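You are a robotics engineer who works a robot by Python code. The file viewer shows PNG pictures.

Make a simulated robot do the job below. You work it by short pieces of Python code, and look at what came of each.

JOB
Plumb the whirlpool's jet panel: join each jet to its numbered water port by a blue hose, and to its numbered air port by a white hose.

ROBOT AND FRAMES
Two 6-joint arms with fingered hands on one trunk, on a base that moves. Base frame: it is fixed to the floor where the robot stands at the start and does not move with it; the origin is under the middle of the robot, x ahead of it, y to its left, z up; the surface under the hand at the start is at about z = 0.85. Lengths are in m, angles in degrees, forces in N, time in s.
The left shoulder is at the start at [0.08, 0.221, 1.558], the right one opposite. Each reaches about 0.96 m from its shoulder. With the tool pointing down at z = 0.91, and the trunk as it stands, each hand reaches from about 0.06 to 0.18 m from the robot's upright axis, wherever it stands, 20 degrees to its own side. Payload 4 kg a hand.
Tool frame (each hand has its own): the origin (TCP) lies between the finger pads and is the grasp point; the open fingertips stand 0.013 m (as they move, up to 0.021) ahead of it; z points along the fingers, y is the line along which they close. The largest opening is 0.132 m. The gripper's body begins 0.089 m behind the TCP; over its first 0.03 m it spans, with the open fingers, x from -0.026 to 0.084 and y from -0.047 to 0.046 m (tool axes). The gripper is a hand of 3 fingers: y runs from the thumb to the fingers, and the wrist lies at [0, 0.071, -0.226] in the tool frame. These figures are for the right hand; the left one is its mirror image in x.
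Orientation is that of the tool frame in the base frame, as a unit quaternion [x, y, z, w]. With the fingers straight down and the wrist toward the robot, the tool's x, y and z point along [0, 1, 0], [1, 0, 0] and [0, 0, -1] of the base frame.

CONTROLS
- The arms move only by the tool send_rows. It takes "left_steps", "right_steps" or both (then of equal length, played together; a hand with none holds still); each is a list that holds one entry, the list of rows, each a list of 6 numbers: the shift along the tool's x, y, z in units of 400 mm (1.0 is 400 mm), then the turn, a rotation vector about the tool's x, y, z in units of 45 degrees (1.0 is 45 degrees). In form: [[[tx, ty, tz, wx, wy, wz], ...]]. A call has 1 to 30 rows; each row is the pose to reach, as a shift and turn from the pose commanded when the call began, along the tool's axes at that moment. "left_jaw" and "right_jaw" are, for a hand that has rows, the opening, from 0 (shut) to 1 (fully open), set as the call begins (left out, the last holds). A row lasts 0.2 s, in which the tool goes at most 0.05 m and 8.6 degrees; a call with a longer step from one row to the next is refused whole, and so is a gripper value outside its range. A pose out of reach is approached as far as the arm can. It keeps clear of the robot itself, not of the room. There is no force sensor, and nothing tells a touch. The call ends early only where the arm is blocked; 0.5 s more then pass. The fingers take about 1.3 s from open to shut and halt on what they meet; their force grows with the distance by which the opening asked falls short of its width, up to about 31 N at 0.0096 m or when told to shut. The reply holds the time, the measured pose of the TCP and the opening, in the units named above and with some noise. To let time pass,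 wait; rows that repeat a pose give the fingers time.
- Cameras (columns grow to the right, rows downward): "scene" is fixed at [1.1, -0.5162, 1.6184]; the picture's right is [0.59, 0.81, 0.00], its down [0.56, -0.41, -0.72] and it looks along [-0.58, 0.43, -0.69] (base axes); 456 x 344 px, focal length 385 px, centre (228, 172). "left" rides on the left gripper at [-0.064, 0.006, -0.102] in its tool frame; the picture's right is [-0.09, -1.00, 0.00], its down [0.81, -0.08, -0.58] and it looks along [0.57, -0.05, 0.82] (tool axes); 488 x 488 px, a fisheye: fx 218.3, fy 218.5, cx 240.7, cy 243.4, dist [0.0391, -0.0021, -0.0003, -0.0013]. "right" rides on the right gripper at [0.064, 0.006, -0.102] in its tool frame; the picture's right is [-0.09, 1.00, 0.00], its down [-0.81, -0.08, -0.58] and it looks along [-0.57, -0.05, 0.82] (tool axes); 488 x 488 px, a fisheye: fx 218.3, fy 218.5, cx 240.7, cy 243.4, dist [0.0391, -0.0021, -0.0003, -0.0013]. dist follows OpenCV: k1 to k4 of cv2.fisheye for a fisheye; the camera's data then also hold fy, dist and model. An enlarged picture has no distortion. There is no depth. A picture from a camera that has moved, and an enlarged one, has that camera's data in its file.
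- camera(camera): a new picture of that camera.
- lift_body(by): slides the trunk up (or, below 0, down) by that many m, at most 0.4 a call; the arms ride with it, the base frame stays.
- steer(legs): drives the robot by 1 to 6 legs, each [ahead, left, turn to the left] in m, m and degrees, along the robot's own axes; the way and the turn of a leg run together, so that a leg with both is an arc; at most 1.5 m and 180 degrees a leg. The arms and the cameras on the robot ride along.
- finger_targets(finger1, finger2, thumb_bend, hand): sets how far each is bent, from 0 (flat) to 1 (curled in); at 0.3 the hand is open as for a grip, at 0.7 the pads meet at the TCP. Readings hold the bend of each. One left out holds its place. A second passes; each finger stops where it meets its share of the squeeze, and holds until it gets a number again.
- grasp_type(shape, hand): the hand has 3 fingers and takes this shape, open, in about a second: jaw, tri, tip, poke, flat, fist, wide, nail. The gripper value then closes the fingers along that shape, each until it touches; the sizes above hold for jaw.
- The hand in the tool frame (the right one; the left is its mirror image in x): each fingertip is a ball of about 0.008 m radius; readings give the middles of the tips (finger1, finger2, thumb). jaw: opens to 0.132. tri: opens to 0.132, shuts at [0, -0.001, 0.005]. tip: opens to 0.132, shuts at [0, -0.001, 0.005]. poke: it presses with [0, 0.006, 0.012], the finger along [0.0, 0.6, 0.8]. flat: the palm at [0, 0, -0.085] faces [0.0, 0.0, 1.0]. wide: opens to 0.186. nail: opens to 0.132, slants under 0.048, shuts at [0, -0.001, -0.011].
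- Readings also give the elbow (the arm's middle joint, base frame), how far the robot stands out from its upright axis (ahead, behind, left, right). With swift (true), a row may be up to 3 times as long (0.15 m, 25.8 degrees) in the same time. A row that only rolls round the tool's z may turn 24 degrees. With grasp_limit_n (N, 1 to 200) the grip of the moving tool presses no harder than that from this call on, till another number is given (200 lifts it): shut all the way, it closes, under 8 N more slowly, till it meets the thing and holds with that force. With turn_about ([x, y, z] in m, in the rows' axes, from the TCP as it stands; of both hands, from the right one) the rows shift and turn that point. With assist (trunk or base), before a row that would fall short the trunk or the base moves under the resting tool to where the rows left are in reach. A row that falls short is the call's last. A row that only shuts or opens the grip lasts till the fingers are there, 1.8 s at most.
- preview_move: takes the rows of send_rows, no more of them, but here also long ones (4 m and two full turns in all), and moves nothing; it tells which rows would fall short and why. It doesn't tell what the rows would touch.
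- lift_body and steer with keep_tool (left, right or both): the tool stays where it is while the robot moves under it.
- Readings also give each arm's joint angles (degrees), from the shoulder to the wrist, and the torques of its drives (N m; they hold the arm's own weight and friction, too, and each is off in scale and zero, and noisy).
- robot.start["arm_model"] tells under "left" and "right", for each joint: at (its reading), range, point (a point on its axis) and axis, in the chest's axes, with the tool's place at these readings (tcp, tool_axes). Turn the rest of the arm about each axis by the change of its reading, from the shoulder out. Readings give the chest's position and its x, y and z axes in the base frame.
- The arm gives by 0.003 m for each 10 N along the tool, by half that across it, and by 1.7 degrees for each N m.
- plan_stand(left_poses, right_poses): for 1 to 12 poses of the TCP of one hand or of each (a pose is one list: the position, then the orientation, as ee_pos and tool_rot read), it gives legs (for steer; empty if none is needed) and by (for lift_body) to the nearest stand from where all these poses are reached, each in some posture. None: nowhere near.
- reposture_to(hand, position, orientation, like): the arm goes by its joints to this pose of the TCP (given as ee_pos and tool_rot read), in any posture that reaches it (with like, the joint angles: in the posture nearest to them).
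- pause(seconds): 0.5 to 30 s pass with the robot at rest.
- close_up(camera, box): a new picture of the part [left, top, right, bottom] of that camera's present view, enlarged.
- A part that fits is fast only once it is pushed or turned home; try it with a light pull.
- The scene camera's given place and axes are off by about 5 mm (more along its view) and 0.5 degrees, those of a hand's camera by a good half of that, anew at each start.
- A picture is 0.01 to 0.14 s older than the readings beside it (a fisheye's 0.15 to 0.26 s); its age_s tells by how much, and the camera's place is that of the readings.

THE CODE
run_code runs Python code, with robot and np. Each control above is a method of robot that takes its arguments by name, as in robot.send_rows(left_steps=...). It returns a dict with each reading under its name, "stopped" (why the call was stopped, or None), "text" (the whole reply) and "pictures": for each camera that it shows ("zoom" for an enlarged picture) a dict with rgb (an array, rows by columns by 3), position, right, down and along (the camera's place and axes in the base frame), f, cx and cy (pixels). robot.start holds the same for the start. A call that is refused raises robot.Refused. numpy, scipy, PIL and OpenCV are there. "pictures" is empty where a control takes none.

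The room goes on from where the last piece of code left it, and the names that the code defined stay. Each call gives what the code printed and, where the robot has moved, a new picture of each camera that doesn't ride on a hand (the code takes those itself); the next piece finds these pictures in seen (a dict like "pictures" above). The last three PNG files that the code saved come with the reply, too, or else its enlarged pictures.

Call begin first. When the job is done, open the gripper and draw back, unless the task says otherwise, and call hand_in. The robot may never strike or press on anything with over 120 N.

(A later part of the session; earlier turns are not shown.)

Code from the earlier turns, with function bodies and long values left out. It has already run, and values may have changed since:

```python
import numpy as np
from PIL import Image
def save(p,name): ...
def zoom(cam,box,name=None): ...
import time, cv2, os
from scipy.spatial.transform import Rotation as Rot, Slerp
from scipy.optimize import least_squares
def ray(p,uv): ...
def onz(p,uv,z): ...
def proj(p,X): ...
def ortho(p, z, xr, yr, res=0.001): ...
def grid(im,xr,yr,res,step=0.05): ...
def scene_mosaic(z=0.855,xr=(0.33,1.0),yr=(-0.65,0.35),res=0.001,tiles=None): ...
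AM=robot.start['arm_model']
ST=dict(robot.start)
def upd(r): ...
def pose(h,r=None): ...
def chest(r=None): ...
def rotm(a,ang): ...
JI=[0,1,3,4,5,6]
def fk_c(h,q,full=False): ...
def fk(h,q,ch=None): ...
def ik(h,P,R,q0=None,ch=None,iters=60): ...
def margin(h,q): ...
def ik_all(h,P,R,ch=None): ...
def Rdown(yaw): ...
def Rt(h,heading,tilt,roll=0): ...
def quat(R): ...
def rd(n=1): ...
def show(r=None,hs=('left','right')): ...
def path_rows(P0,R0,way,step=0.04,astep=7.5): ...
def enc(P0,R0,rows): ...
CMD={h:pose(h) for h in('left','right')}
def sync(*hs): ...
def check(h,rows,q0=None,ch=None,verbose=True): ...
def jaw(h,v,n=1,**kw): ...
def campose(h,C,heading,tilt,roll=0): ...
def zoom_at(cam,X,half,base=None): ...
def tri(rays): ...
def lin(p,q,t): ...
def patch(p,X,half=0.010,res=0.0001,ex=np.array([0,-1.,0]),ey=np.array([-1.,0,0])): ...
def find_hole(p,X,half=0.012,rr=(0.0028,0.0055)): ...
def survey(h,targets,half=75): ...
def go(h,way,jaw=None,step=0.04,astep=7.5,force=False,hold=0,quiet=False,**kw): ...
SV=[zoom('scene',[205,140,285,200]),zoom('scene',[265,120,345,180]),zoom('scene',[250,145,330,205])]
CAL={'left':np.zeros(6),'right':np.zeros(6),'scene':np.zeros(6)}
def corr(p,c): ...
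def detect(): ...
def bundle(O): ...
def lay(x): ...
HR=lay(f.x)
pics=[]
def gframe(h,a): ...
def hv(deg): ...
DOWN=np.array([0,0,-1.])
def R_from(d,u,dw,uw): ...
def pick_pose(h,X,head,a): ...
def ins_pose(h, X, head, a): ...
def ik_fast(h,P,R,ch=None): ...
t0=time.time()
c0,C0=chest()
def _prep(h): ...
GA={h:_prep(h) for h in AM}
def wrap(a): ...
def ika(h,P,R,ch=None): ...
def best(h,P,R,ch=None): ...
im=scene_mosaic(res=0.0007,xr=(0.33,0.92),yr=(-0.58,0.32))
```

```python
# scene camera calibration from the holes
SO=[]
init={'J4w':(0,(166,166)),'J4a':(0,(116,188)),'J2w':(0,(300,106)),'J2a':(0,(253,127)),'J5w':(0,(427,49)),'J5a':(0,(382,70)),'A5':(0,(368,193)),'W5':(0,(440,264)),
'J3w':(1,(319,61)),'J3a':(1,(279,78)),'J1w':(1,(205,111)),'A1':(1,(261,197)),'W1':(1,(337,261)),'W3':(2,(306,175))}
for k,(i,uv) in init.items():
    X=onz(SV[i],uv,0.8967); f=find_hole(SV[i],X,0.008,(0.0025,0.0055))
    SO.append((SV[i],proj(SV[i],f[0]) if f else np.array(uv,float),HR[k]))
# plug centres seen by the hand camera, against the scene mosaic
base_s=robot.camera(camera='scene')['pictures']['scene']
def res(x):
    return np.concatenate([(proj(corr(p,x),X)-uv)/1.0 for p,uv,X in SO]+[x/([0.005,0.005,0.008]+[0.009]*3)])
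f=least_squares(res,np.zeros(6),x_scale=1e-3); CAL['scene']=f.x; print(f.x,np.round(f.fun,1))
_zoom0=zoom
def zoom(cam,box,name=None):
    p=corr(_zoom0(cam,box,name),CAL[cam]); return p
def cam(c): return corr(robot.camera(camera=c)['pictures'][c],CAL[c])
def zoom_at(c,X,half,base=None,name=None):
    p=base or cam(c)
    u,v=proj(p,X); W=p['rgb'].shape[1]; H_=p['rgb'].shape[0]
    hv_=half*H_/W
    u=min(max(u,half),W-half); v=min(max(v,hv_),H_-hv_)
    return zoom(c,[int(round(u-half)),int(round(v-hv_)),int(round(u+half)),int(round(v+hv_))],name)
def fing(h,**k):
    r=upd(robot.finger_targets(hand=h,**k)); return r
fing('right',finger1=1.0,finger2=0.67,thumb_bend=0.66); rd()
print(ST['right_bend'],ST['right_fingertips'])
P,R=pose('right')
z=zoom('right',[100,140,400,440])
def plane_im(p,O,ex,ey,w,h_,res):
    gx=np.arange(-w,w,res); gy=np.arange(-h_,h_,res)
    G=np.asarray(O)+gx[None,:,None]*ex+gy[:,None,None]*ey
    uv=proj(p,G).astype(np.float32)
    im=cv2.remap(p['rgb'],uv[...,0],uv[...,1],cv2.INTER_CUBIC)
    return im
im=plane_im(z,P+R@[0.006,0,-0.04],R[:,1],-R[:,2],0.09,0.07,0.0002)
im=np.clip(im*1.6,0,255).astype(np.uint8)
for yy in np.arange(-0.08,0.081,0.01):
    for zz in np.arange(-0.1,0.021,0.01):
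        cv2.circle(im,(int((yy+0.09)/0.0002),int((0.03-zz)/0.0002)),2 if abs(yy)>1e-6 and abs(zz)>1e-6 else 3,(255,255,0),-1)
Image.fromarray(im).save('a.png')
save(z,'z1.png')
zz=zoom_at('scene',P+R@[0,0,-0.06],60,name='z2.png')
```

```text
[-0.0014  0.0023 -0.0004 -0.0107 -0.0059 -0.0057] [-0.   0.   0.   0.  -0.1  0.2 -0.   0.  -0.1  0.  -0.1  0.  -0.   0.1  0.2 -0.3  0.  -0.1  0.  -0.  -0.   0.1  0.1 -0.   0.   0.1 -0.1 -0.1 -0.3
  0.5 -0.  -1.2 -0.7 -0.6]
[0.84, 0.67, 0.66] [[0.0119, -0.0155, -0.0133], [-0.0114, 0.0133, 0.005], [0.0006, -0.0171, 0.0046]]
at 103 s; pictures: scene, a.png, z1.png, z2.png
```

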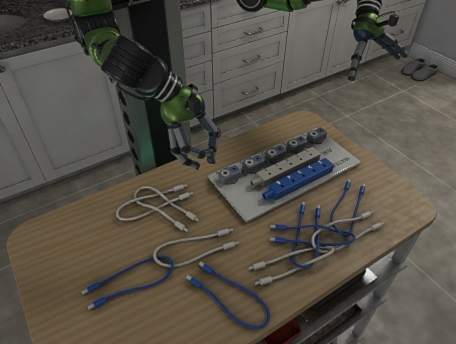

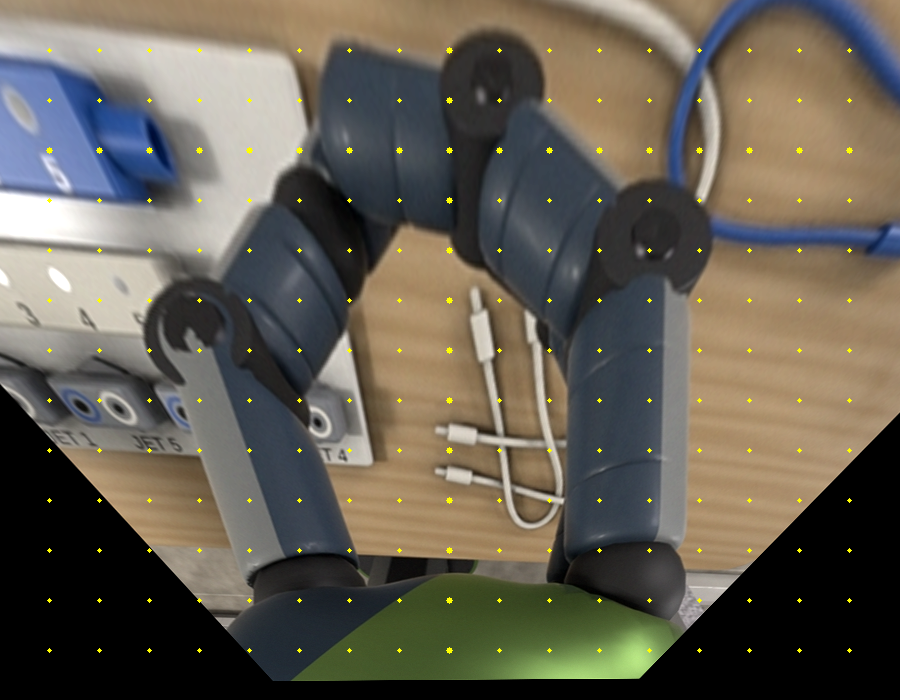

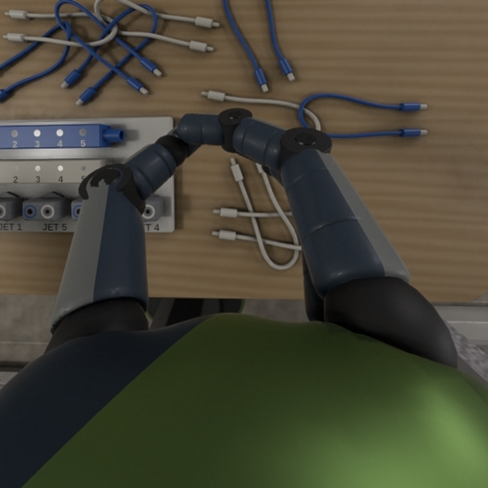

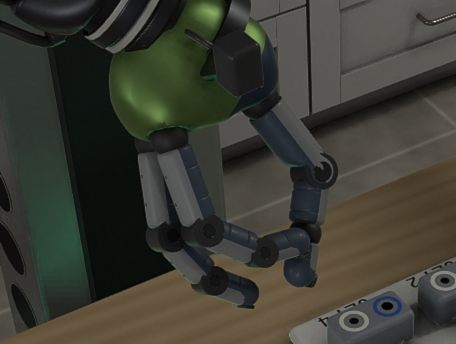

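```python
from scipy.optimize import minimize
upd(robot.grasp_type(shape='jaw',hand='right'))
ZT=0.850
BL,BR,SL=0.026,0.0065,0.011
def perp(d):
    e=np.cross(d,[0.3,0.5,0.81]); e/=np.linalg.norm(e); return e,np.cross(d,e)
_ang=np.linspace(0,2*np.pi,24,endpoint=False)
def cyl_hull(p,S,d,s0,s1,r):
    # S shoulder point, d stem direction; s measured along d
    e,f=perp(d); ring=r*(np.cos(_ang)[:,None]*e+np.sin(_ang)[:,None]*f)
    uv=proj(p,np.vstack([S+d*s0+ring,S+d*s1+ring])).astype(np.float32)
    return cv2.convexHull(uv)[:,0]
def plug_polys(p,S,d,col,hose=0.006):
    sr=0.004 if col=='b' else 0.003
    out=[cyl_hull(p,S,d,-BL+0.0003,-0.0003,BR),cyl_hull(p,S,d,0,SL-0.0004,sr)]
    if hose: out.append(cyl_hull(p,S,d,-BL-hose,-BL,0.003))
    return out
def draw_plug(im,p,S,d,col,color=(0,255,0)):
    for P_ in plug_polys(p,S,d,col,0): cv2.polylines(im,[np.round(P_*16).astype(np.int32)],True,color,1,cv2.LINE_AA,4)
def fgmask(p):
    f=cv2.GaussianBlur(p['rgb'].astype(np.float32),(0,0),0.8)
    w=(f[...,0]-f[...,2])/(f.sum(2)+12)   # warmth: wood high, white low, blue negative
    return w
def fit_table(p,S0,head0,col,z=None,rng=0.012):
    z=ZT+BR if z is None else z
    w=fgmask(p); wood=np.percentile(w,70)
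    M=np.clip((0.68*wood-w)/(0.2*wood),-1,1)
    def score(x):
        S=np.array([x[0],x[1],z]); ps=plug_polys(p,S,hv(x[2]*1000),col)
        al=np.vstack(ps); lo=np.maximum(np.floor(al.min(0)).astype(int)-2,0); hi=np.minimum(np.ceil(al.max(0)).astype(int)+3,[M.shape[1],M.shape[0]])
        if (hi<=lo).any(): return 0
        m=np.zeros((hi[1]-lo[1],hi[0]-lo[0]),np.uint8)
        for P_ in ps: cv2.fillConvexPoly(m,np.round((P_-lo)*16).astype(np.int32),255,cv2.LINE_AA,4)
        return -float((m*M[lo[1]:hi[1],lo[0]:hi[0]]).sum())/255
    c=[(score([S0[0]+i,S0[1]+j,(head0+k)/1000]),[S0[0]+i,S0[1]+j,(head0+k)/1000]) for i in np.linspace(-rng,rng,9) for j in np.linspace(-rng,rng,9) for k in(-12,0,12)]
    x=np.array(min(c)[1])
    for s_ in (0.002,0.0007):
        x=minimize(score,x,method='Nelder-Mead',options=dict(initial_simplex=np.vstack([x,x+np.diag([s_,s_,2*s_])]),xatol=3e-5,fatol=0.5)).x
    return np.array([x[0],x[1],z]),x[2]*1000
def bright(im,g=1.5): return np.clip(im.astype(np.float32)*g,0,255).astype(np.uint8)
def look_table(h,S0,head0,col,half=45,name='fit.png',z=None,rng=0.012):
    rd(); S0=np.array([S0[0],S0[1],ZT+BR if z is None else z])
    p=zoom_at(h,S0-0.008*hv(head0),half)
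    S,hd=fit_table(p,S0,head0,col,z,rng)
    im=bright(p['rgb']); draw_plug(im,p,S,hv(hd),col)
    if name: Image.fromarray(im).save(name)
    print('plug shoulder',S,'heading %.1f'%hd); return S,hd,p
def body(dz):
    r=upd(robot.lift_body(by=dz)); 
    for h in CMD: CMD[h]=(CMD[h][0]+[0,0,dz],CMD[h][1])
    print('chest',ST['chest position'],r['stopped']); return r
sp=zoom('scene',[70,270,130,315]); 
for uv in ((84,291),(91,307)): print(onz(cam('scene'),uv,0.8565))
A=35
for dz in (0,-0.06,-0.12):
    c0,C0=chest(); print(dz,[np.round(q[JI]) for q in best('right',*pick_pose('right',[0.63,-0.515,0.858],-90,A),(c0+[0,0,dz],C0))],[np.round(q[JI]) for q in best('right',*ins_pose('right',HR['W1']+[0,0,0.018],-93,A),(c0+[0,0,dz],C0))])
```

```text
[ 0.5849 -0.5277  0.8565]
[ 0.6285 -0.5292  0.8565]
0 [] [array([ -23.,   33.,   32., -102.,   21.,  -53.]), array([-23.,  33.,  32.,  78., -21., 127.])]
-0.06 [array([ 15.,  27.,  41., 140.,  29., -29.]), array([ 15.,  27.,  41., -40., -29., 151.])] [array([ -23.,   26.,   55., -133.,   29.,  -19.]), array([-23.,  26.,  55.,  47., -29., 161.])]
-0.12 [array([ 15.,  22.,  60., 151.,  40., -43.]), array([ 15.,  22.,  60., -29., -40., 137.])] [array([ -23.,   23.,   68., -145.,   37.,   -5.])]
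at 104 s; pictures: scene, 203_zoom.png
```

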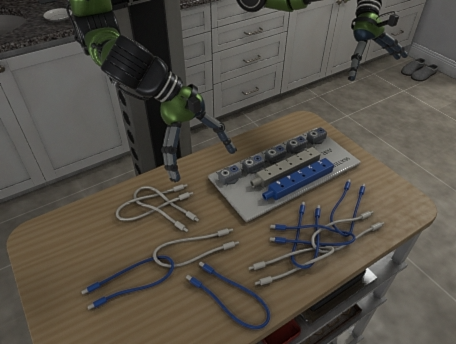

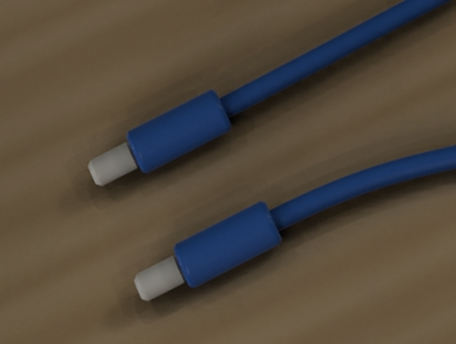

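```python
c0,C0=chest()
def chs(dx=0,dy=0,dz=0,yaw=0):
    return (np.array([0.0036+dx,dy,1.5583+dz]),rotm([0,0,1],np.radians(yaw)))
def fmt(h,P,R,ch):
    s_=ika(h,P,R,ch)
    if not s_: return '%-18s'%'--'
    q=s_[1]; return '%-18s'%('(%d %d %d %d)'%(q[3],q[4],q[5],q[6]))
for dy,dz in ((0,-0.05),(0,-0.15),(0.2,-0.05),(0.2,-0.15)):
    ch=chs(0,dy,dz); print('dy',dy,'dz',dz)
    for k in ('W1','A5','J5w'):
        for up in (0.018,0.12):
            print(' ins',k,up,' '.join('%d:'%hd+fmt('right',*ins_pose('right',HR[k]+[0,0,up],hd,A),ch) for hd in (-150,-120,-100,-80,-60,-40)))
    for X in ([0.6,-0.25,0.858],[0.75,0.05,0.858]):
        print(' pick',X,' '.join('%d:'%hd+fmt('right',*pick_pose('right',X,hd,A),ch) for hd in (-120,-90,-60,-30,0,30)))
```

```text
dy 0 dz -0.05
 ins W1 0.018 -150:(57 -61 -51 -64)   -120:(62 -27 -23 -112)  -100:(56 35 -22 175)    -80:(38 66 -37 133)    -60:--                 -40:--                
 ins W1 0.12 -150:(78 -51 -62 -82)   -120:(82 -16 -39 -125)  -100:(77 20 -38 -167)   -80:(64 47 -49 160)    -60:(43 61 -61 135)    -40:--                
 ins A5 0.018 -150:(87 -52 -47 -79)   -120:(87 3 -25 -148)    -100:(81 45 -37 162)    -80:(70 59 -54 139)    -60:(52 64 -70 123)    -40:--                
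 ins A5 0.12 -150:(104 -43 -58 -95)  -120:(104 2 -42 -146)   -100:(98 33 -50 178)    -80:(88 51 -64 156)    -60:(74 59 -79 140)    -40:(56 62 -92 125)   
 ins J5w 0.018 -150:(86 -58 -61 -67)   -120:(90 -27 -29 -112)  -100:(87 25 -28 -173)   -80:(78 52 -44 151)    -60:(65 62 -62 133)    -40:(46 64 -76 117)   
 ins J5w 0.12 -150:(103 -52 -70 -83)  -120:(107 -18 -45 -123) -100:(104 17 -44 -163)  -80:(96 42 -56 167)    -60:(84 55 -71 149)    -40:(70 61 -85 134)   
 pick [0.6, -0.25, 0.858] -120:--                 -90:(47 -52 -51 -178)  -60:(70 -29 -33 137)   -30:(79 28 -34 59)     0:(76 49 -62 14)     30:(60 46 -88 -13)   
 pick [0.75, 0.05, 0.858] -120:--                 -90:--                 -60:--                 -30:--                 0:--                 30:--                
dy 0 dz -0.15
 ins W1 0.018 -150:(77 -51 -61 -82)   -120:(82 -16 -39 -125)  -100:(76 20 -38 -167)   -80:(64 47 -48 159)    -60:(42 61 -61 135)    -40:--                
 ins W1 0.12 -150:(90 -46 -72 -95)   -120:(94 -12 -54 -130)  -100:(89 15 -53 -160)   -80:(79 39 -60 173)    -60:(61 54 -71 151)    -40:(31 62 -80 128)   
 ins A5 0.018 -150:(104 -43 -58 -94)  -120:(104 2 -42 -146)   -100:(98 33 -50 178)    -80:(88 51 -64 156)    -60:(74 59 -78 140)    -40:(56 62 -91 125)   
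 ins A5 0.12 -150:(117 -38 -71 -107) -120:(117 1 -59 -145)   -100:(110 28 -64 -171)  -80:(100 46 -74 169)   -60:(87 57 -87 153)    -40:(72 63 -99 139)   
 ins J5w 0.018 -150:(103 -52 -70 -83)  -120:(107 -18 -45 -123) -100:(104 17 -44 -163)  -80:(96 42 -56 167)    -60:(84 55 -71 149)    -40:(69 61 -85 134)   
 ins J5w 0.12 -150:(115 -49 -81 -96)  -120:(120 -14 -61 -129) -100:(116 13 -60 -157)  -80:(108 37 -68 179)   -60:(97 52 -80 162)    -40:(83 61 -93 148)   
 pick [0.6, -0.25, 0.858] -120:(44 -49 -78 -168)  -90:(73 -42 -64 163)   -60:(91 -21 -49 126)   -30:(99 20 -49 69)     0:(96 44 -74 27)     30:(82 47 -101 0)    
 pick [0.75, 0.05, 0.858] -120:--                 -90:--                 -60:--                 -30:(40 -15 -30 117)   0:(55 31 -43 53)     30:(44 49 -65 14)    
dy 0.2 dz -0.05
 ins W1 0.018 -150:(82 -45 -38 -89)   -120:(78 23 -26 -171)   -100:(69 53 -41 150)    -80:(52 64 -58 129)    -60:--                 -40:--                
 ins W1 0.12 -150:(99 -34 -51 -105)  -120:(96 15 -43 -161)   -100:(87 41 -53 168)    -80:(74 55 -67 147)    -60:(56 61 -81 131)    -40:(21 60 -89 108)   
 ins A5 0.018 -150:(96 -18 -27 -122)  -120:(88 47 -40 159)    -100:(78 59 -58 139)    -80:(64 62 -74 125)    -60:(45 61 -87 110)    -40:--                
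 ins A5 0.12 -150:(113 -12 -44 -130) -120:(105 36 -53 175)   -100:(96 52 -68 155)    -80:(84 59 -83 141)    -60:(69 62 -97 128)    -40:(52 59 -108 114)  
 ins J5w 0.018 -150:(102 -44 -37 -91)  -120:(99 33 -31 177)    -100:(92 54 -50 148)    -80:(82 60 -68 134)    -60:(70 62 -84 122)    -40:(54 59 -96 110)   
 ins J5w 0.12 -150:(119 -33 -50 -107) -120:(116 23 -46 -169)  -100:(109 45 -61 164)   -80:(100 56 -77 149)   -60:(88 61 -92 137)    -40:(75 63 -105 126)  
 pick [0.6, -0.25, 0.858] -120:--                 -90:(53 -42 -35 156)   -60:(69 12 -28 81)     -30:(69 47 -51 24)     0:(55 49 -78 -6)     30:--                
 pick [0.75, 0.05, 0.858] -120:--                 -90:--                 -60:--                 -30:(36 22 -18 69)     0:(37 54 -44 14)     30:--                
dy 0.2 dz -0.15
 ins W1 0.018 -150:(99 -34 -50 -105)  -120:(95 15 -42 -161)   -100:(87 41 -53 167)    -80:(74 55 -67 147)    -60:(55 61 -81 130)    -40:(19 61 -89 107)   
 ins W1 0.12 -150:(111 -29 -65 -115) -120:(108 12 -58 -156)  -100:(99 35 -65 179)    -80:(87 51 -76 161)    -60:(71 60 -89 145)    -40:(51 62 -100 128)  
 ins A5 0.018 -150:(112 -12 -43 -130) -120:(105 36 -53 174)   -100:(96 52 -68 155)    -80:(83 59 -83 141)    -60:(69 62 -96 128)    -40:(52 59 -108 114)  
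 ins A5 0.12 -150:(125 -9 -61 -134)  -120:(118 31 -67 -174)  -100:(108 48 -78 168)   -80:(96 59 -91 154)    -60:(83 64 -103 142)   -40:(69 65 -116 130)  
 ins J5w 0.018 -150:(119 -33 -50 -106) -120:(116 23 -46 -169)  -100:(109 45 -61 164)   -80:(99 56 -77 149)    -60:(88 61 -92 137)    -40:(75 62 -105 126)  
 ins J5w 0.12 -150:(133 -27 -66 -117) -120:(129 18 -63 -161)  -100:(122 40 -74 177)   -80:(112 54 -86 163)   -60:(100 63 -99 151)   -40:(88 67 -111 141)  
 pick [0.6, -0.25, 0.858] -120:(51 -47 -64 175)   -90:(77 -29 -51 139)   -60:(90 7 -45 86)      -30:(90 39 -64 38)     0:(79 48 -91 8)      30:(54 41 -108 -20)  
 pick [0.75, 0.05, 0.858] -120:--                 -90:--                 -60:(47 -32 -40 143)   -30:(67 10 -40 82)     0:(67 41 -59 35)     30:(49 48 -82 2)
at 104 s; pictures: none, as the robot has not moved
```

```python
upd(robot.grasp_type(shape='jaw',hand='left'))
go('left',([0.62,0.38,1.20],Rt('left',-15,45)))
go('right',([0.60,-0.30,1.17],Rt('right',-20,45)))
body(-0.12)
P,R=pick_pose('right',[0.6285,-0.505,0.858+0.07],-90,A)
go('right',(P,R))
save(robot.camera(camera='right')['pictures']['right'],'right.png')
S,hd,p=look_table('right',[0.6285,-0.525],-90,'b')
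```

```text
left at [0.6201 0.3821 1.2026] err mm [0.1 2.1 2.6] ang 0.3 gap 0.1318 q [  34.   21.  100.   64. -113.   55.]
right at [ 0.5973 -0.2997  1.1698] err mm [-2.7  0.3 -0.2] ang 0.2 gap 0.1315 q [ 15.   0. 121.  37. -77.  85.]
chest [0.0036, -0.0005, 1.438] None
right at [ 0.6274 -0.5043  0.9379] err mm [-3.7  0.5  3.2] ang 0.4 gap 0.1315 q [ 14.  18.  78. -24. -53. 130.]
plug shoulder [ 0.6261 -0.5253  0.8565] heading -93.9
at 112 s; pictures: scene, right.png, fit.png
```

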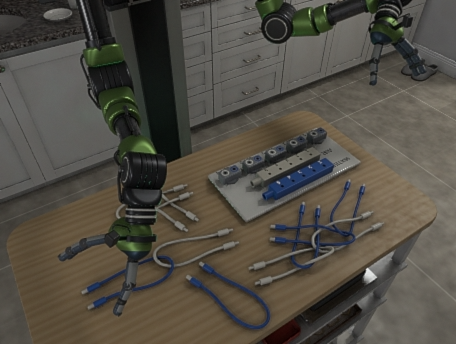

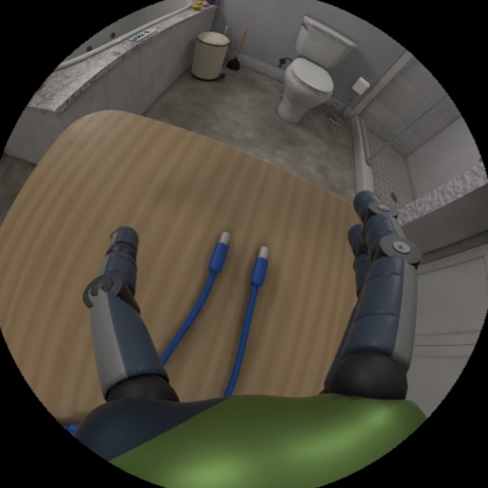

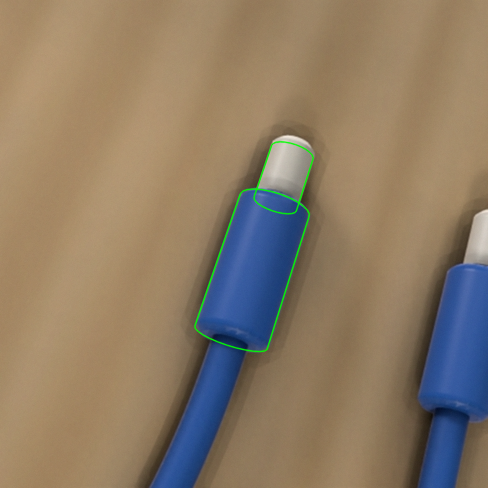

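```python
def hull(p,S,d,prof):
    e,f=perp(d); ring=np.cos(_ang)[:,None]*e+np.sin(_ang)[:,None]*f
    uv=proj(p,np.vstack([S+d*s+r*ring for s,r in prof])).astype(np.float32)
    return cv2.convexHull(uv)[:,0]
SL=0.012
def plug_polys(p,S,d,col,hose=0.006):
    sr=0.004 if col=='b' else 0.003
    out=[hull(p,S,d,[(-BL,0.0054),(-BL+0.001,BR),(-0.001,BR),(0,0.0054)]),hull(p,S,d,[(0,sr),(SL-0.0012,sr),(SL-0.0002,sr-0.001)])]
    if hose: out.append(hull(p,S,d,[(-BL-hose,0.003),(-BL,0.003)]))
    return out
def goto(h,P,R,tol=0.0005,n=2,quiet=False,**kw):
    sync(h); go(h,(P,R),quiet=True,**kw)
    for i in range(n):
        Pm,Rm=pose(h)
        if np.linalg.norm(Pm-P)<tol and Rot.from_matrix(Rm.T@R).magnitude()<0.005: break
        sync(h); go(h,(P,R),quiet=True)
    if not quiet:
        Pm,Rm=pose(h); print(h,'at',Pm,'err',np.round((Pm-P)*1000,1),'ang %.1f'%np.degrees(Rot.from_matrix(Rm.T@R).magnitude()),'q',np.round(np.array(ST[h+'_joint angles'])[JI]))
def tips(h):
    P,R=pose(h); return P+np.array(ST[h+'_fingertips'])@R.T
def preshape(h,f2=0.61,th=0.665):
    if ST[h+'_bend'][0]<0.97:
        if ST[h+'_bend'][2]>0.55: fing(h,thumb_bend=0.5,finger2=0.5)
        fing(h,finger1=1.0)
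        if ST[h+'_bend'][0]<0.97: rd()
    fing(h,finger2=f2,thumb_bend=th)
    print(ST[h+'_bend'],ST[h+'_fingertips'])
S,hd=fit_table(p,S,hd,'b',rng=0.002); print(S,hd)
preshape('right')
SG=0.017
X=S-SG*hv(hd); X[2]=0.8585
P,R=pick_pose('right',X,hd,A)
nw=R@gframe('right',A)[1]
goto('right',P-0.002*nw+[0,0,0.025],R)
print(tips('right'))
goto('right',P-0.002*nw+[0,0,0.004],R,step=0.01)
print(tips('right'))
z=zoom('right',[190,170,310,290]); im=bright(z['rgb']); draw_plug(im,z,S,hv(hd),'b'); Image.fromarray(im).save('z1.png')
z=zoom_at('scene',X,38); im=bright(z['rgb']); draw_plug(im,z,S,hv(hd),'b'); Image.fromarray(im).save('z2.png')
```

```text
[ 0.6261 -0.5249  0.8565] -93.75220742542511
[1.0, 0.6, 0.66] [[0.0112, -0.0217, -0.0447], [-0.0121, 0.0246, 0.0067], [-0.0005, -0.0164, 0.0041]]
right at [ 0.6325 -0.5074  0.8914] err [0.7 0.7 1.2] ang 0.1 q [ 13.  21.  66. -30. -47. 140.]
[[ 0.6592 -0.473   0.9177]
 [ 0.6067 -0.5101  0.8875]
 [ 0.6471 -0.5074  0.8829]]
right at [ 0.6331 -0.5086  0.8692] err [ 1.3 -0.5 -0. ] ang 0.4 q [ 13.  22.  61. -32. -43. 142.]
[[ 0.6599 -0.4742  0.8956]
 [ 0.6073 -0.5114  0.8655]
 [ 0.6477 -0.5085  0.8606]]
at 120 s; pictures: scene, z1.png, z2.png
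```

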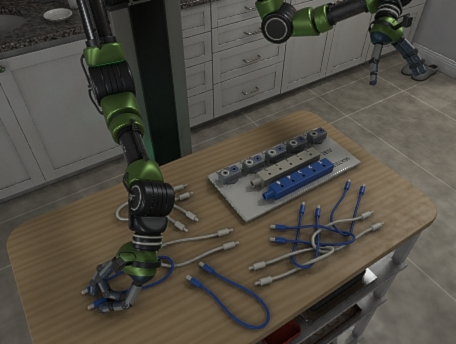

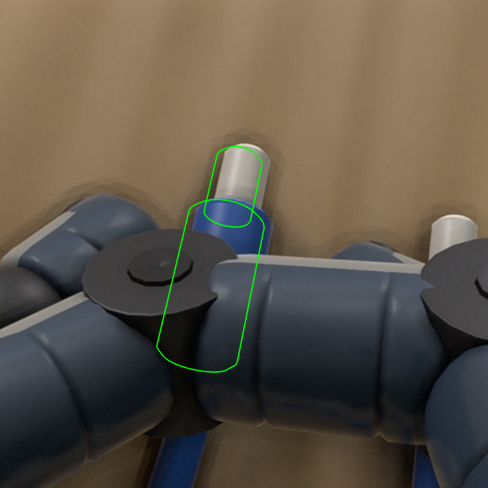

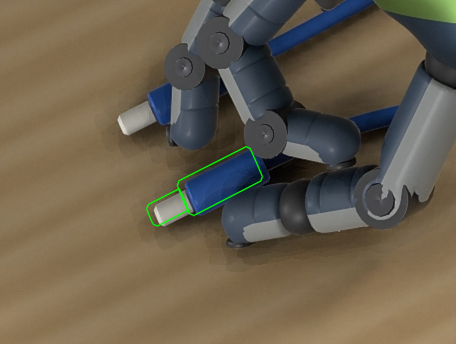

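```python
def rel(h,dP,dR=None,**kw):
    P,R=CMD[h]; return go(h,(P+np.asarray(dP,float),R if dR is None else dR@R),quiet=True,**kw)
want=X-0.0155*nw; want[2]=0.8580
dP=want-tips('right')[2]; print(dP)
rel('right',dP,step=0.004); print(tips('right'))
r=fing('right',finger2=0.8,thumb_bend=0.8); rd()
print(ST['right_bend'],ST['right_fingertips'],ST['right_finger_gap']); print(tips('right'))
z=zoom('right',[190,170,310,290]); im=bright(z['rgb']); draw_plug(im,z,S,hv(hd),'b'); Image.fromarray(im).save('z1.png')
z=zoom_at('scene',X,38); im=bright(z['rgb']); draw_plug(im,z,S,hv(hd),'b'); Image.fromarray(im).save('z2.png')
```

```text
[-0.005  -0.0005 -0.0026]
[[ 0.6554 -0.4739  0.895 ]
 [ 0.603  -0.5112  0.8648]
 [ 0.6421 -0.5084  0.8603]]
[1.0, 0.7, 0.69] [[0.0112, -0.0217, -0.0447], [-0.0116, 0.0099, 0.0025], [0.0005, -0.0101, 0.0027]] 0.0351
[[ 0.654  -0.4749  0.8926]
 [ 0.6134 -0.507   0.8599]
 [ 0.6365 -0.5099  0.8615]]
at 123 s; pictures: scene, z1.png, z2.png
```

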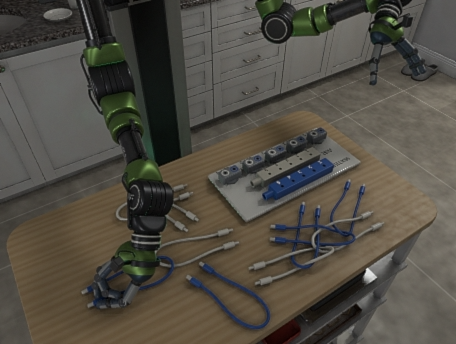

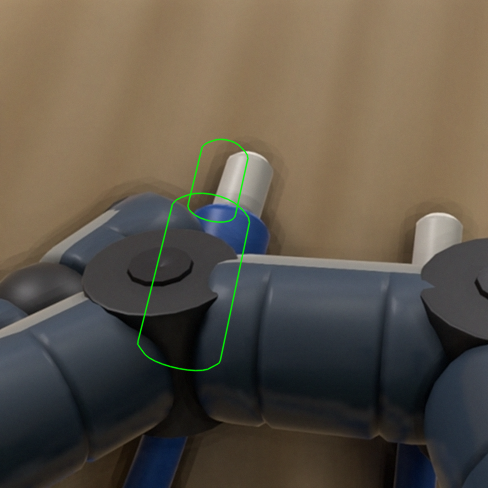

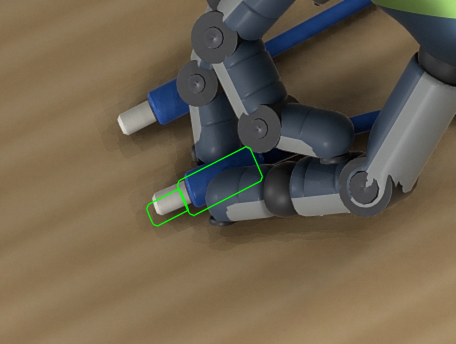

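```python
rel('right',[0,0,0.04],step=0.008); rd()
print(ST['right_bend'],ST['right_fingertips']); print(tips('right'))
z=zoom('right',[190,170,310,290],'z1.png')
z=zoom_at('scene',X+[0,0.03,0.02],50,name='z2.png')
```

```text
[1.0, 0.7, 0.69] [[0.0112, -0.0217, -0.0447], [-0.0116, 0.0099, 0.0025], [0.0005, -0.0101, 0.0027]]
[[ 0.6541 -0.4764  0.9326]
 [ 0.6135 -0.5084  0.8997]
 [ 0.6366 -0.5113  0.9014]]
at 125 s; pictures: scene, z1.png, z2.png
```

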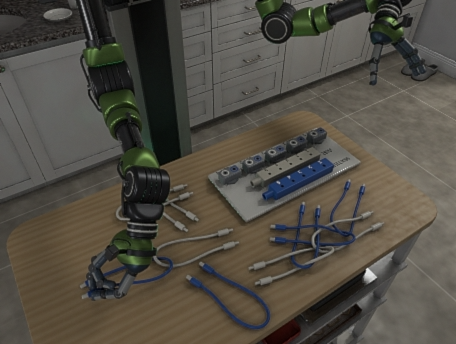

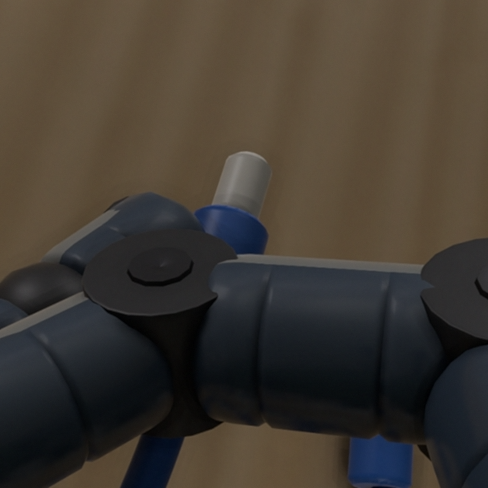

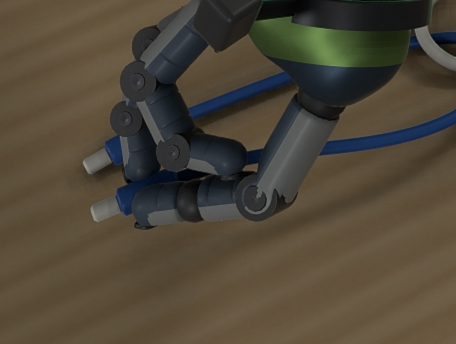

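```python
def grip_pt(h):
    P,R=pose(h); return P+R@gframe(h,A)[0]
def gp(h,X,head,pitch,a=None):
    # pinch point at X; pitch 0 = plug level (pick-up), 90 = stem down
    P0,n,d,u=gframe(h,A if a is None else a); t=np.radians(pitch)
    dw=hv(head)*np.cos(t)+DOWN*np.sin(t); uw=DOWN*np.cos(t)-hv(head)*np.sin(t)
    R=R_from(d,u,dw,uw); return np.asarray(X,float)-R@P0,R
go('right',gp('right',[0.625,-0.45,1.03],-80,20),step=0.025)
z=zoom('scene',[60,130,260,330],'z2.png')
go('right',gp('right',[0.62,-0.33,1.12],-65,45),step=0.025)
z=zoom('scene',[60,110,280,330],'z3.png')
z=zoom('right',[190,170,310,290],'z1.png')
```

```text
right at [ 0.6283 -0.4545  1.0356] err mm [ 0.4 -2.8 -0.8] ang 0.4 gap 0.0348 q [ 17.  21.  99.   5. -82. 117.]
right at [ 0.6244 -0.3341  1.1255] err mm [ 0.1 -1.   0.6] ang 0.5 gap 0.0348 q [  16.   32.  103.   31. -109.  128.]
at 129 s; pictures: scene, z2.png, z3.png, z1.png
```

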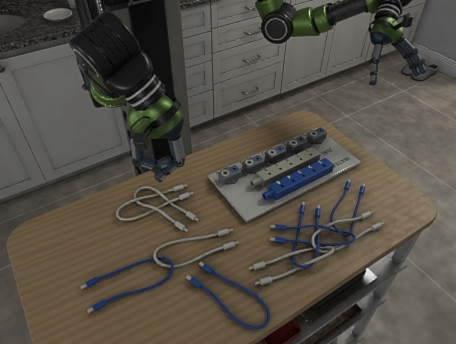

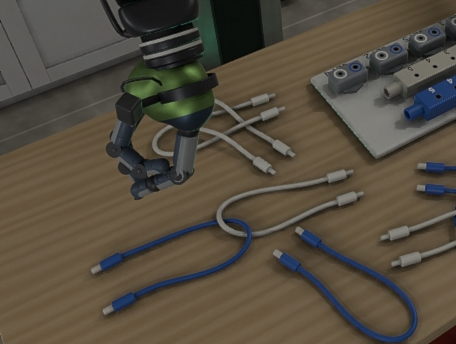

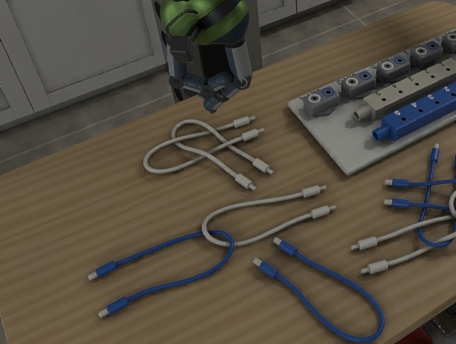

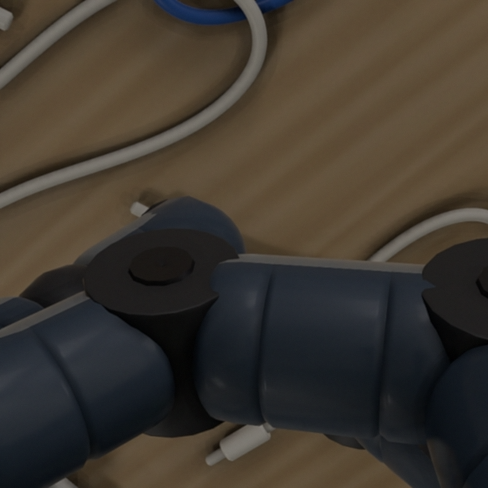

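```python
import glob
fs=sorted(glob.glob('*_zoom.png')); print(fs[-10:])
im=Image.open(fs[-4]); print(im.info)
print(ST['right_bend'],ST['right_fingertips'])
```

```text
[]
Traceback (most recent call last):
  File "code29", line 4, in <module>
    im=Image.open(fs[-4]); print(im.info)
                  ~~^^^^
IndexError: list index out of range
at 129 s; pictures: none, as the robot has not moved
```

```python
print(os.getcwd(),sorted(os.listdir('.'))[-30:])
print(ST['right_bend'],ST['right_fingertips'])
```

```text
/workdir/runs/start0 ['.link', '.mark', '.new', '.shown', 'a.png', 'fit.png', 'left.png', 'm.png', 'now.json', 'pics', 'printed.txt', 'right.png', 'z1.png', 'z2.png', 'z3.png']
[1.0, 0.75, 0.75] [[0.0112, -0.0217, -0.0447], [-0.0123, 0.0006, -0.0029], [0.0002, -0.0041, 0.0011]]
at 129 s; pictures: none, as the robot has not moved
```

```python
fs=sorted(glob.glob('pics/*_zoom.png')); print(fs[-12:])
print(Image.open(fs[-5]).info)
```

```text
['pics/200_zoom.png', 'pics/203_zoom.png', 'pics/215_zoom.png', 'pics/226_zoom.png', 'pics/228_zoom.png', 'pics/233_zoom.png', 'pics/235_zoom.png', 'pics/239_zoom.png', 'pics/241_zoom.png', 'pics/244_zoom.png', 'pics/246_zoom.png', 'pics/247_zoom.png']
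{}
at 129 s; pictures: none, as the robot has not moved
```

```python
fing('right',finger2=0.62,thumb_bend=0.62); rd()
P,R=pose('right')
z=zoom_at('scene',P+R@[0,0,-0.005],30); im=bright(z['rgb'],1.8)
for t in tips('right'):
    uv=proj(z,t); r_=z['f']*0.008/((t-z['position'])@z['along'])
    cv2.circle(im,tuple(np.round(uv).astype(int)),int(round(r_)),(0,255,0),1,cv2.LINE_AA)
Image.fromarray(cv2.resize(im,None,fx=2,fy=2,interpolation=cv2.INTER_CUBIC)).save('z1.png')
print('view dir in tool',R.T@(P-z['position'])/np.linalg.norm(P-z['position']))
fing('right',finger2=0.55,thumb_bend=0.45); fing('right',finger1=0.4,thumb_bend=0.66,finger2=0.66); rd()
z=zoom('right',[200,190,290,280]); im=bright(z['rgb'],1.8)
for t in tips('right'):
    uv=proj(z,t); r_=z['f']*0.008/((t-z['position'])@z['along'])
    cv2.circle(im,tuple(np.round(uv).astype(int)),int(round(r_)),(0,255,0),1,cv2.LINE_AA)
Image.fromarray(im).save('z2.png')
```

```text
view dir in tool [-0.7829  0.1771  0.5964]
at 134 s; pictures: scene, z1.png, z2.png
```

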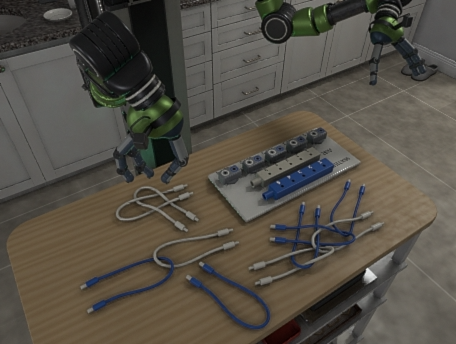

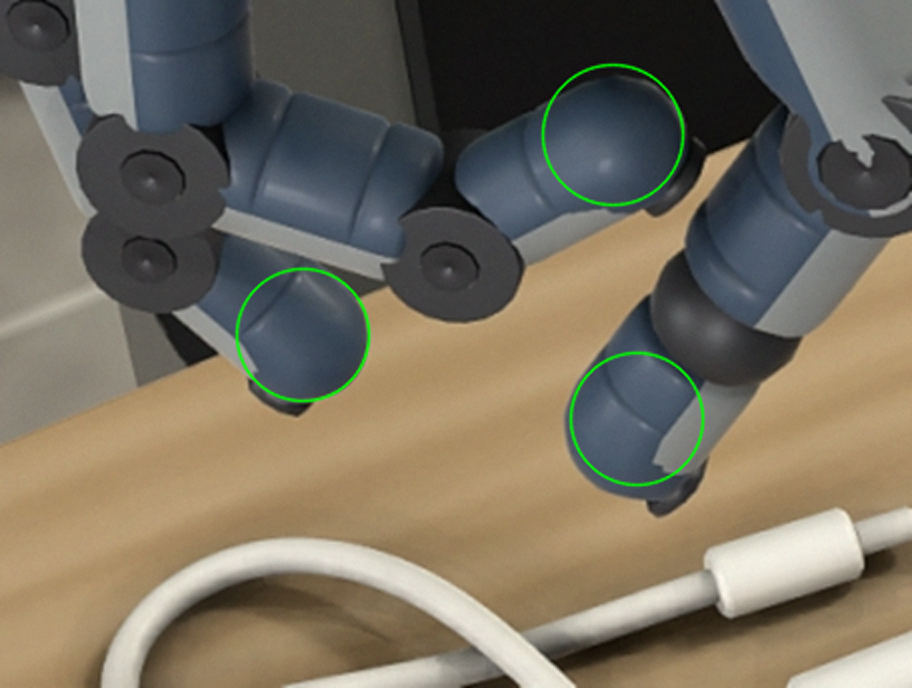

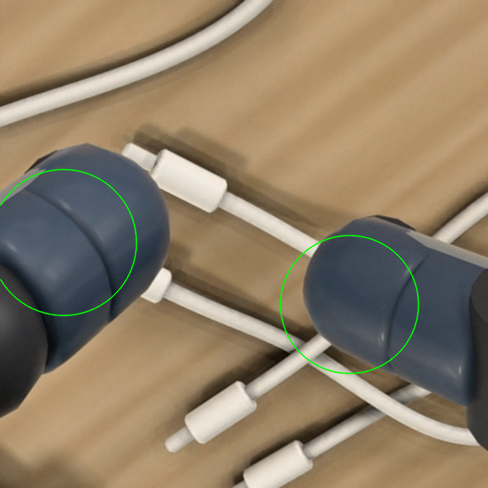

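```python
upd(robot.grasp_type(shape='jaw',hand='right'))
go('right',([0.76,-0.47,0.94],Rt('right',-35,40)))
TC={'left':[],'right':[]}
def tipdata(h):
    for b_ in (0.3,0.4,0.5,0.58,0.65):
        fing(h,finger1=0.15,finger2=b_,thumb_bend=b_); rd()
        base=cam(h); P,R=pose(h)
        for i in (1,2):
            t=tips(h)[i]; z=zoom_at(h,t,41,base)
            TC[h].append(dict(p=z,P=P,R=R,t=np.array(ST[h+'_fingertips'][i]),i=i,b=b_))
tipdata('right')
def sheet(L,cols,f=None):
    while len(L)%cols: L=L+[np.zeros_like(L[0])]
    im=np.vstack([np.hstack(L[i:i+cols]) for i in range(0,len(L),cols)])
    return im if f is None else cv2.resize(im,None,fx=f,fy=f,interpolation=cv2.INTER_AREA)
def ball(p,X,r):
    v=X-p['position']; D=np.linalg.norm(v); v/=D; e,f=perp(v)
    a_=np.linspace(0,2*np.pi,48); rr=r*np.sqrt(1-(r/D)**2)
    return proj(p,X-v*r*r/D+rr*(np.cos(a_)[:,None]*e+np.sin(a_)[:,None]*f))
def poly(im,uv,c=(0,255,0)): cv2.polylines(im,[np.round(uv*16).astype(np.int32)],True,c,1,cv2.LINE_AA,4)
L=[]
for o in TC['right']:
    im=bright(o['p']['rgb']); poly(im,ball(o['p'],o['P']+o['R']@o['t'],0.008)); L.append(im)
Image.fromarray(sheet(L[1::2]+L[0::2],5,0.6)).save('a.png')
```

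```text
right at [ 0.7618 -0.4713  0.9376] err mm [ 1.8 -1.3 -2.4] ang 0.4 gap 0.1322 q [ 24.  31.  62.  41. -54.  74.]
at 144 s; pictures: scene, a.png
```

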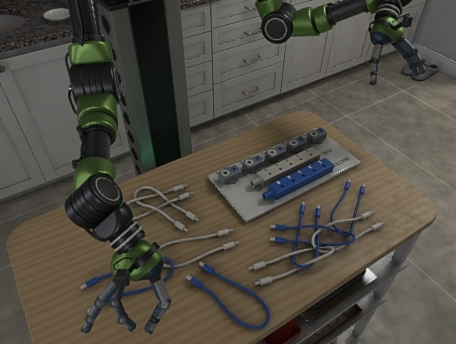

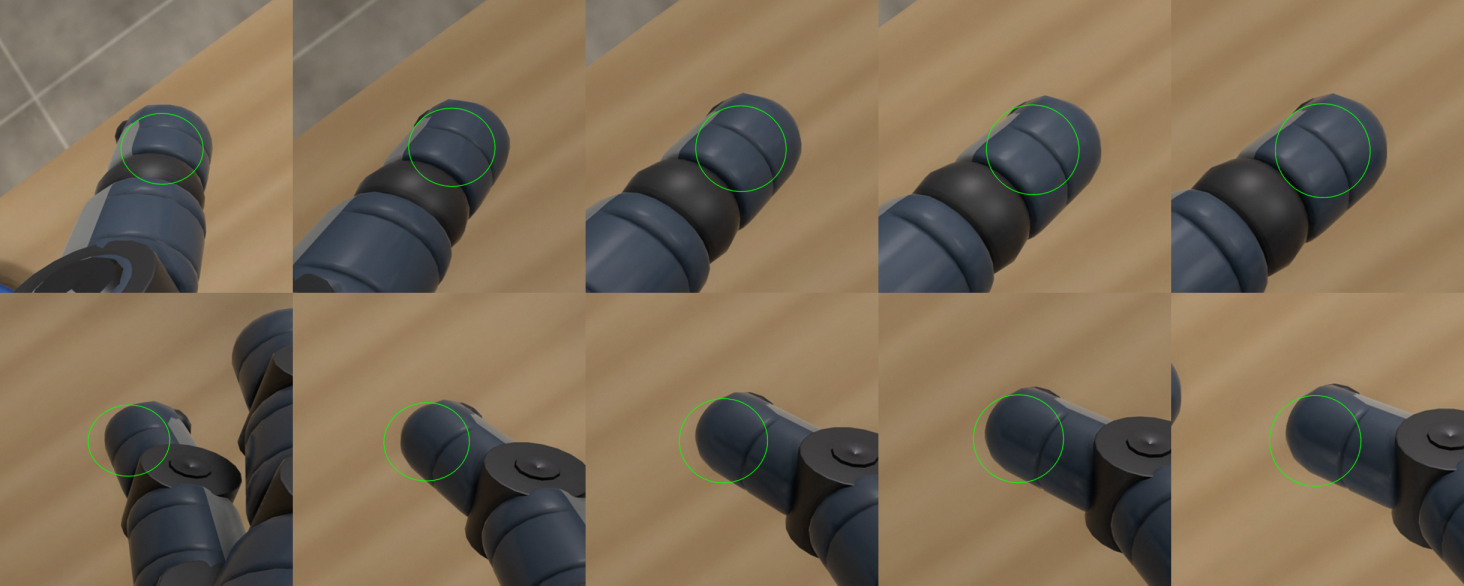

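```python
from scipy.ndimage import map_coordinates
def tip_edges(o,h):
    p=o['p']; X=o['P']+o['R']@o['t']; c=proj(p,X)
    sgn=-1 if o['i']==1 else 1
    # link direction in the tool frame, roughly
    an=np.radians(np.interp(o['b'],[0.3,0.65],[15,60] if o['i']==1 else [-5,35]))
    ld=np.array([0,sgn*np.sin(an),np.cos(an)]); pad=np.array([0,sgn*np.cos(an),-np.sin(an)])
    a0=proj(p,X+0.001*o['R']@ld)-c; a1=proj(p,X+0.001*o['R']@pad)-c
    th0=np.arctan2(a0[1],a0[0]); s_=np.sign(a0[0]*a1[1]-a0[1]*a1[0])
    g=cv2.GaussianBlur(p['rgb'][...,0].astype(np.float32)-0.7*p['rgb'][...,2],(0,0),1.2)
    out=[]
    for t in np.radians(np.arange(-15,76,5)):
        dv_=np.array([np.cos(th0+s_*t),np.sin(th0+s_*t)]); rr=np.arange(30,130,0.5)
        v=map_coordinates(g,[c[1]+rr*dv_[1],c[0]+rr*dv_[0]],order=1); gr=np.gradient(v); k=gr.argmax()
        if gr[k]>1.5: out.append(c+rr[k]*dv_)
    return np.array(out)
def fit_tips(h):
    E=[(o,np.array([ray(o['p'],uv)[1] for uv in tip_edges(o,h)])) for o in TC[h]]
    def res(x):
        out=[]
        for j,(o,D) in enumerate(E):
            X=o['P']+o['R']@(o['t']+x[:3]+x[5+3*j:8+3*j])
            out.append((np.linalg.norm(np.cross(X-o['p']['position'],D),axis=1)-x[2+o['i']])/0.0002)
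        return np.concatenate(out+[x[5:]/0.0005])
    f=least_squares(res,np.r_[0,0,0,0.0075,0.0083,np.zeros(3*len(E))],x_scale=1e-3,loss='soft_l1')
    print(h,'delta,radii mm',f.x[:5]*1000,'sd',np.sqrt(np.diag(np.linalg.inv(f.jac.T@f.jac)))[:5]*1000,'rms',np.sqrt(np.mean(f.fun**2)))
    return f.x
xr_=fit_tips('right')
```

```text
right delta,radii mm [ 1.4464  2.4622 -1.433   7.8127  9.1459] sd [0.4358 0.3343 0.6099 0.3741 0.1414] rms 0.4134865609819973
at 144 s; pictures: none, as the robot has not moved
```

```python
DEL={'right':xr_[:3].copy(),'left':np.zeros(3)}
def tips(h):
    P,R=pose(h); return P+(np.array(ST[h+'_fingertips'])+DEL[h])@R.T
upd(robot.grasp_type(shape='jaw',hand='right'))
rays_=[]; L=[]
for off in ((0,0.05,0.09),(0.0,-0.07,0.09),(0.0,0.0,0.16)):
    go('right',pick_pose('right',np.array([0.63,-0.505,0.858])+off,-80,A))
    S,hd,p=look_table('right',[0.628,-0.52],-93,'b',name=None)
    im=bright(p['rgb']); draw_plug(im,p,S,hv(hd),'b'); L.append(im)
    Cc=S-0.008*hv(hd); v=Cc-p['position']; rays_.append((p['position'],v/np.linalg.norm(v)))
print(tri(rays_),tri(rays_[:2]))
Image.fromarray(sheet(L,3)).save('a.png')
```

```text
right at [ 0.632  -0.4529  0.955 ] err mm [-0.5  1.5  0.3] ang 0.4 gap 0.1311 q [ 10.  13.  88. -16. -56. 120.]
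plug shoulder [ 0.6324 -0.5283  0.8565] heading -92.7
right at [ 0.6331 -0.5745  0.9544] err mm [ 0.6 -0.1 -0.3] ang 0.5 gap 0.1311 q [ 24.  19.  80.  -5. -51. 104.]
plug shoulder [ 0.6334 -0.5263  0.8565] heading -93.0
right at [ 0.6328 -0.506   1.0233] err mm [ 0.3 -1.6 -1.4] ang 0.4 gap 0.1311 q [ 16.  17.  95. -10. -64. 111.]
plug shoulder [ 0.6333 -0.527   0.8565] heading -92.9
(array([ 0.6337, -0.5183,  0.86  ]), [0.6, 0.4, 0.2]) (array([ 0.6336, -0.5184,  0.86  ]), [0.5, 0.5])
at 151 s; pictures: scene, a.png
```

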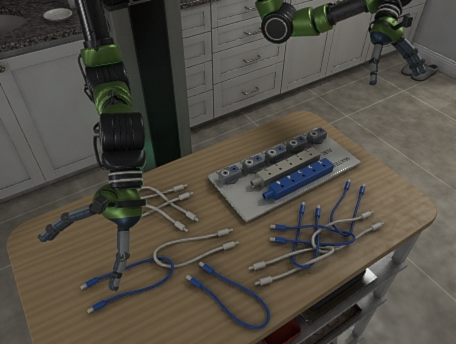

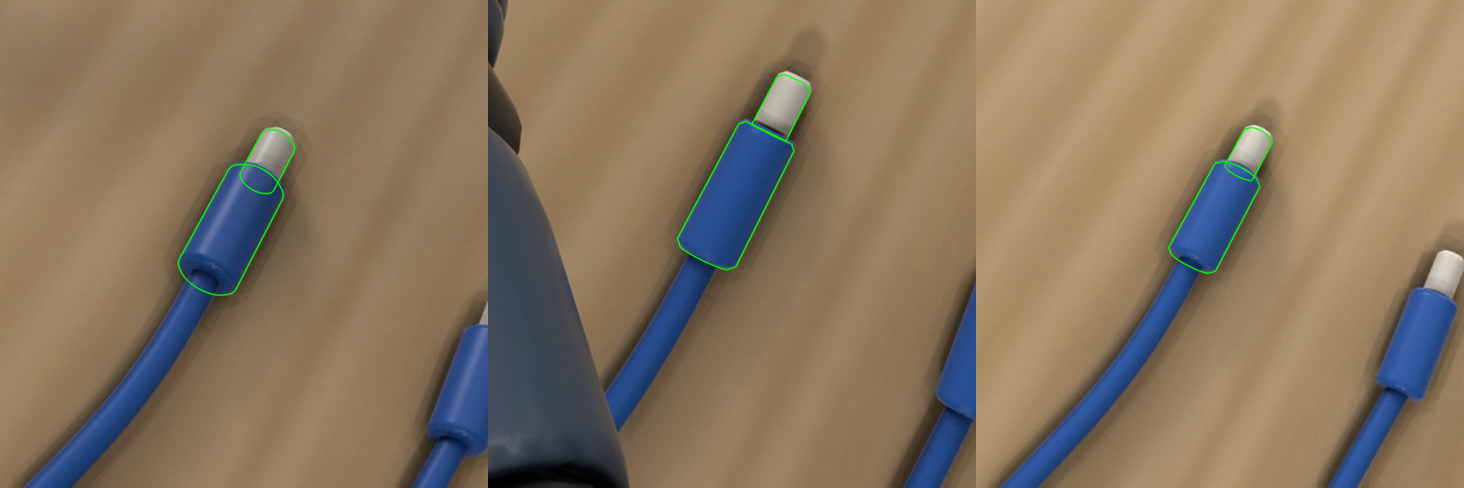

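```python
ZT=0.8535
def gframe(h,a):
    c=1 if h=='right' else -1
    n=np.array([-0.454*c,0.891,0]); n/=np.linalg.norm(n); m=np.array([-n[1]*c,n[0]*c,0])
    z=np.array([0,0,1.]); a=np.radians(a)
    d=z*np.cos(a)-m*np.sin(a); u=z*np.sin(a)+m*np.cos(a)
    return np.array([-0.0063*c,0.0,0.0035])+DEL[h],n,d,u
def pick_pose(h,X,head,a,roll=3.0):
    P0,n,d,u=gframe(h,a); t=np.radians(roll)
    R=R_from(d,u*np.cos(t)+n*np.sin(t),hv(head),DOWN); return np.asarray(X)-R@P0,R
def jac(h):
    q=np.array(ST[h+'_joint angles']); p,r,pts,axs=fk_c(h,q,True); c,C=chest()
    return np.array([C@np.cross(a,p-o) for a,o in zip(axs,pts)])
def tq(h): return np.array(ST[h+'_joint torques'])[JI]
def force(h,t0):
    return -np.linalg.lstsq(jac(h),tq(h)-t0,rcond=None)[0]
go('right',pick_pose('right',[0.633,-0.51,0.92],-93,A),quiet=True)
S,hd,p=look_table('right',[0.633,-0.527],-93,'b')
preshape('right',0.61,0.675)
SG=0.017
X=S-SG*hv(hd); X[2]=ZT+0.0085
P,R=pick_pose('right',X,hd,A)
nw=R@gframe('right',A)[1]; nw[2]=0
goto('right',P-0.003*nw+[0,0,0.02],R)
goto('right',P-0.003*nw+[0,0,0.003],R,step=0.01)
t0=tq('right'); print(tips('right')-X)
def views(h,X,n1='z1.png',n2='z2.png',ov=None):
    z=zoom(h,[190,170,310,290]); s=zoom_at('scene',X,38)
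    a_,b_=bright(z['rgb']),bright(s['rgb'])
    if ov: draw_plug(a_,z,*ov); draw_plug(b_,s,*ov)
    b_=cv2.resize(b_,(int(456*488/344),488),interpolation=cv2.INTER_CUBIC)
    return np.hstack([a_,b_]),z,s
im,_,_=views('right',X,ov=(S,hv(hd),'b')); Image.fromarray(im).save('a.png')
```

```text
plug shoulder [ 0.6328 -0.5275  0.86  ] heading -92.9
[1.0, 0.59, 0.67] [[0.0117, -0.0222, -0.044], [-0.0123, 0.0242, 0.0064], [0.0, -0.0146, 0.0033]]
right at [ 0.6426 -0.5099  0.8844] err [ 1.8  1.2 -1.6] ang 0.4 q [ 14.  21.  64. -30. -43. 140.]
right at [ 0.6411 -0.5125  0.8686] err [ 0.3 -1.4 -0.4] ang 0.4 q [ 14.  22.  60. -32. -40. 143.]
[[ 0.0315  0.0323  0.0362]
 [-0.0201 -0.0051  0.0051]
 [ 0.0187 -0.0022  0.0019]]
at 161 s; pictures: scene, fit.png, a.png
```

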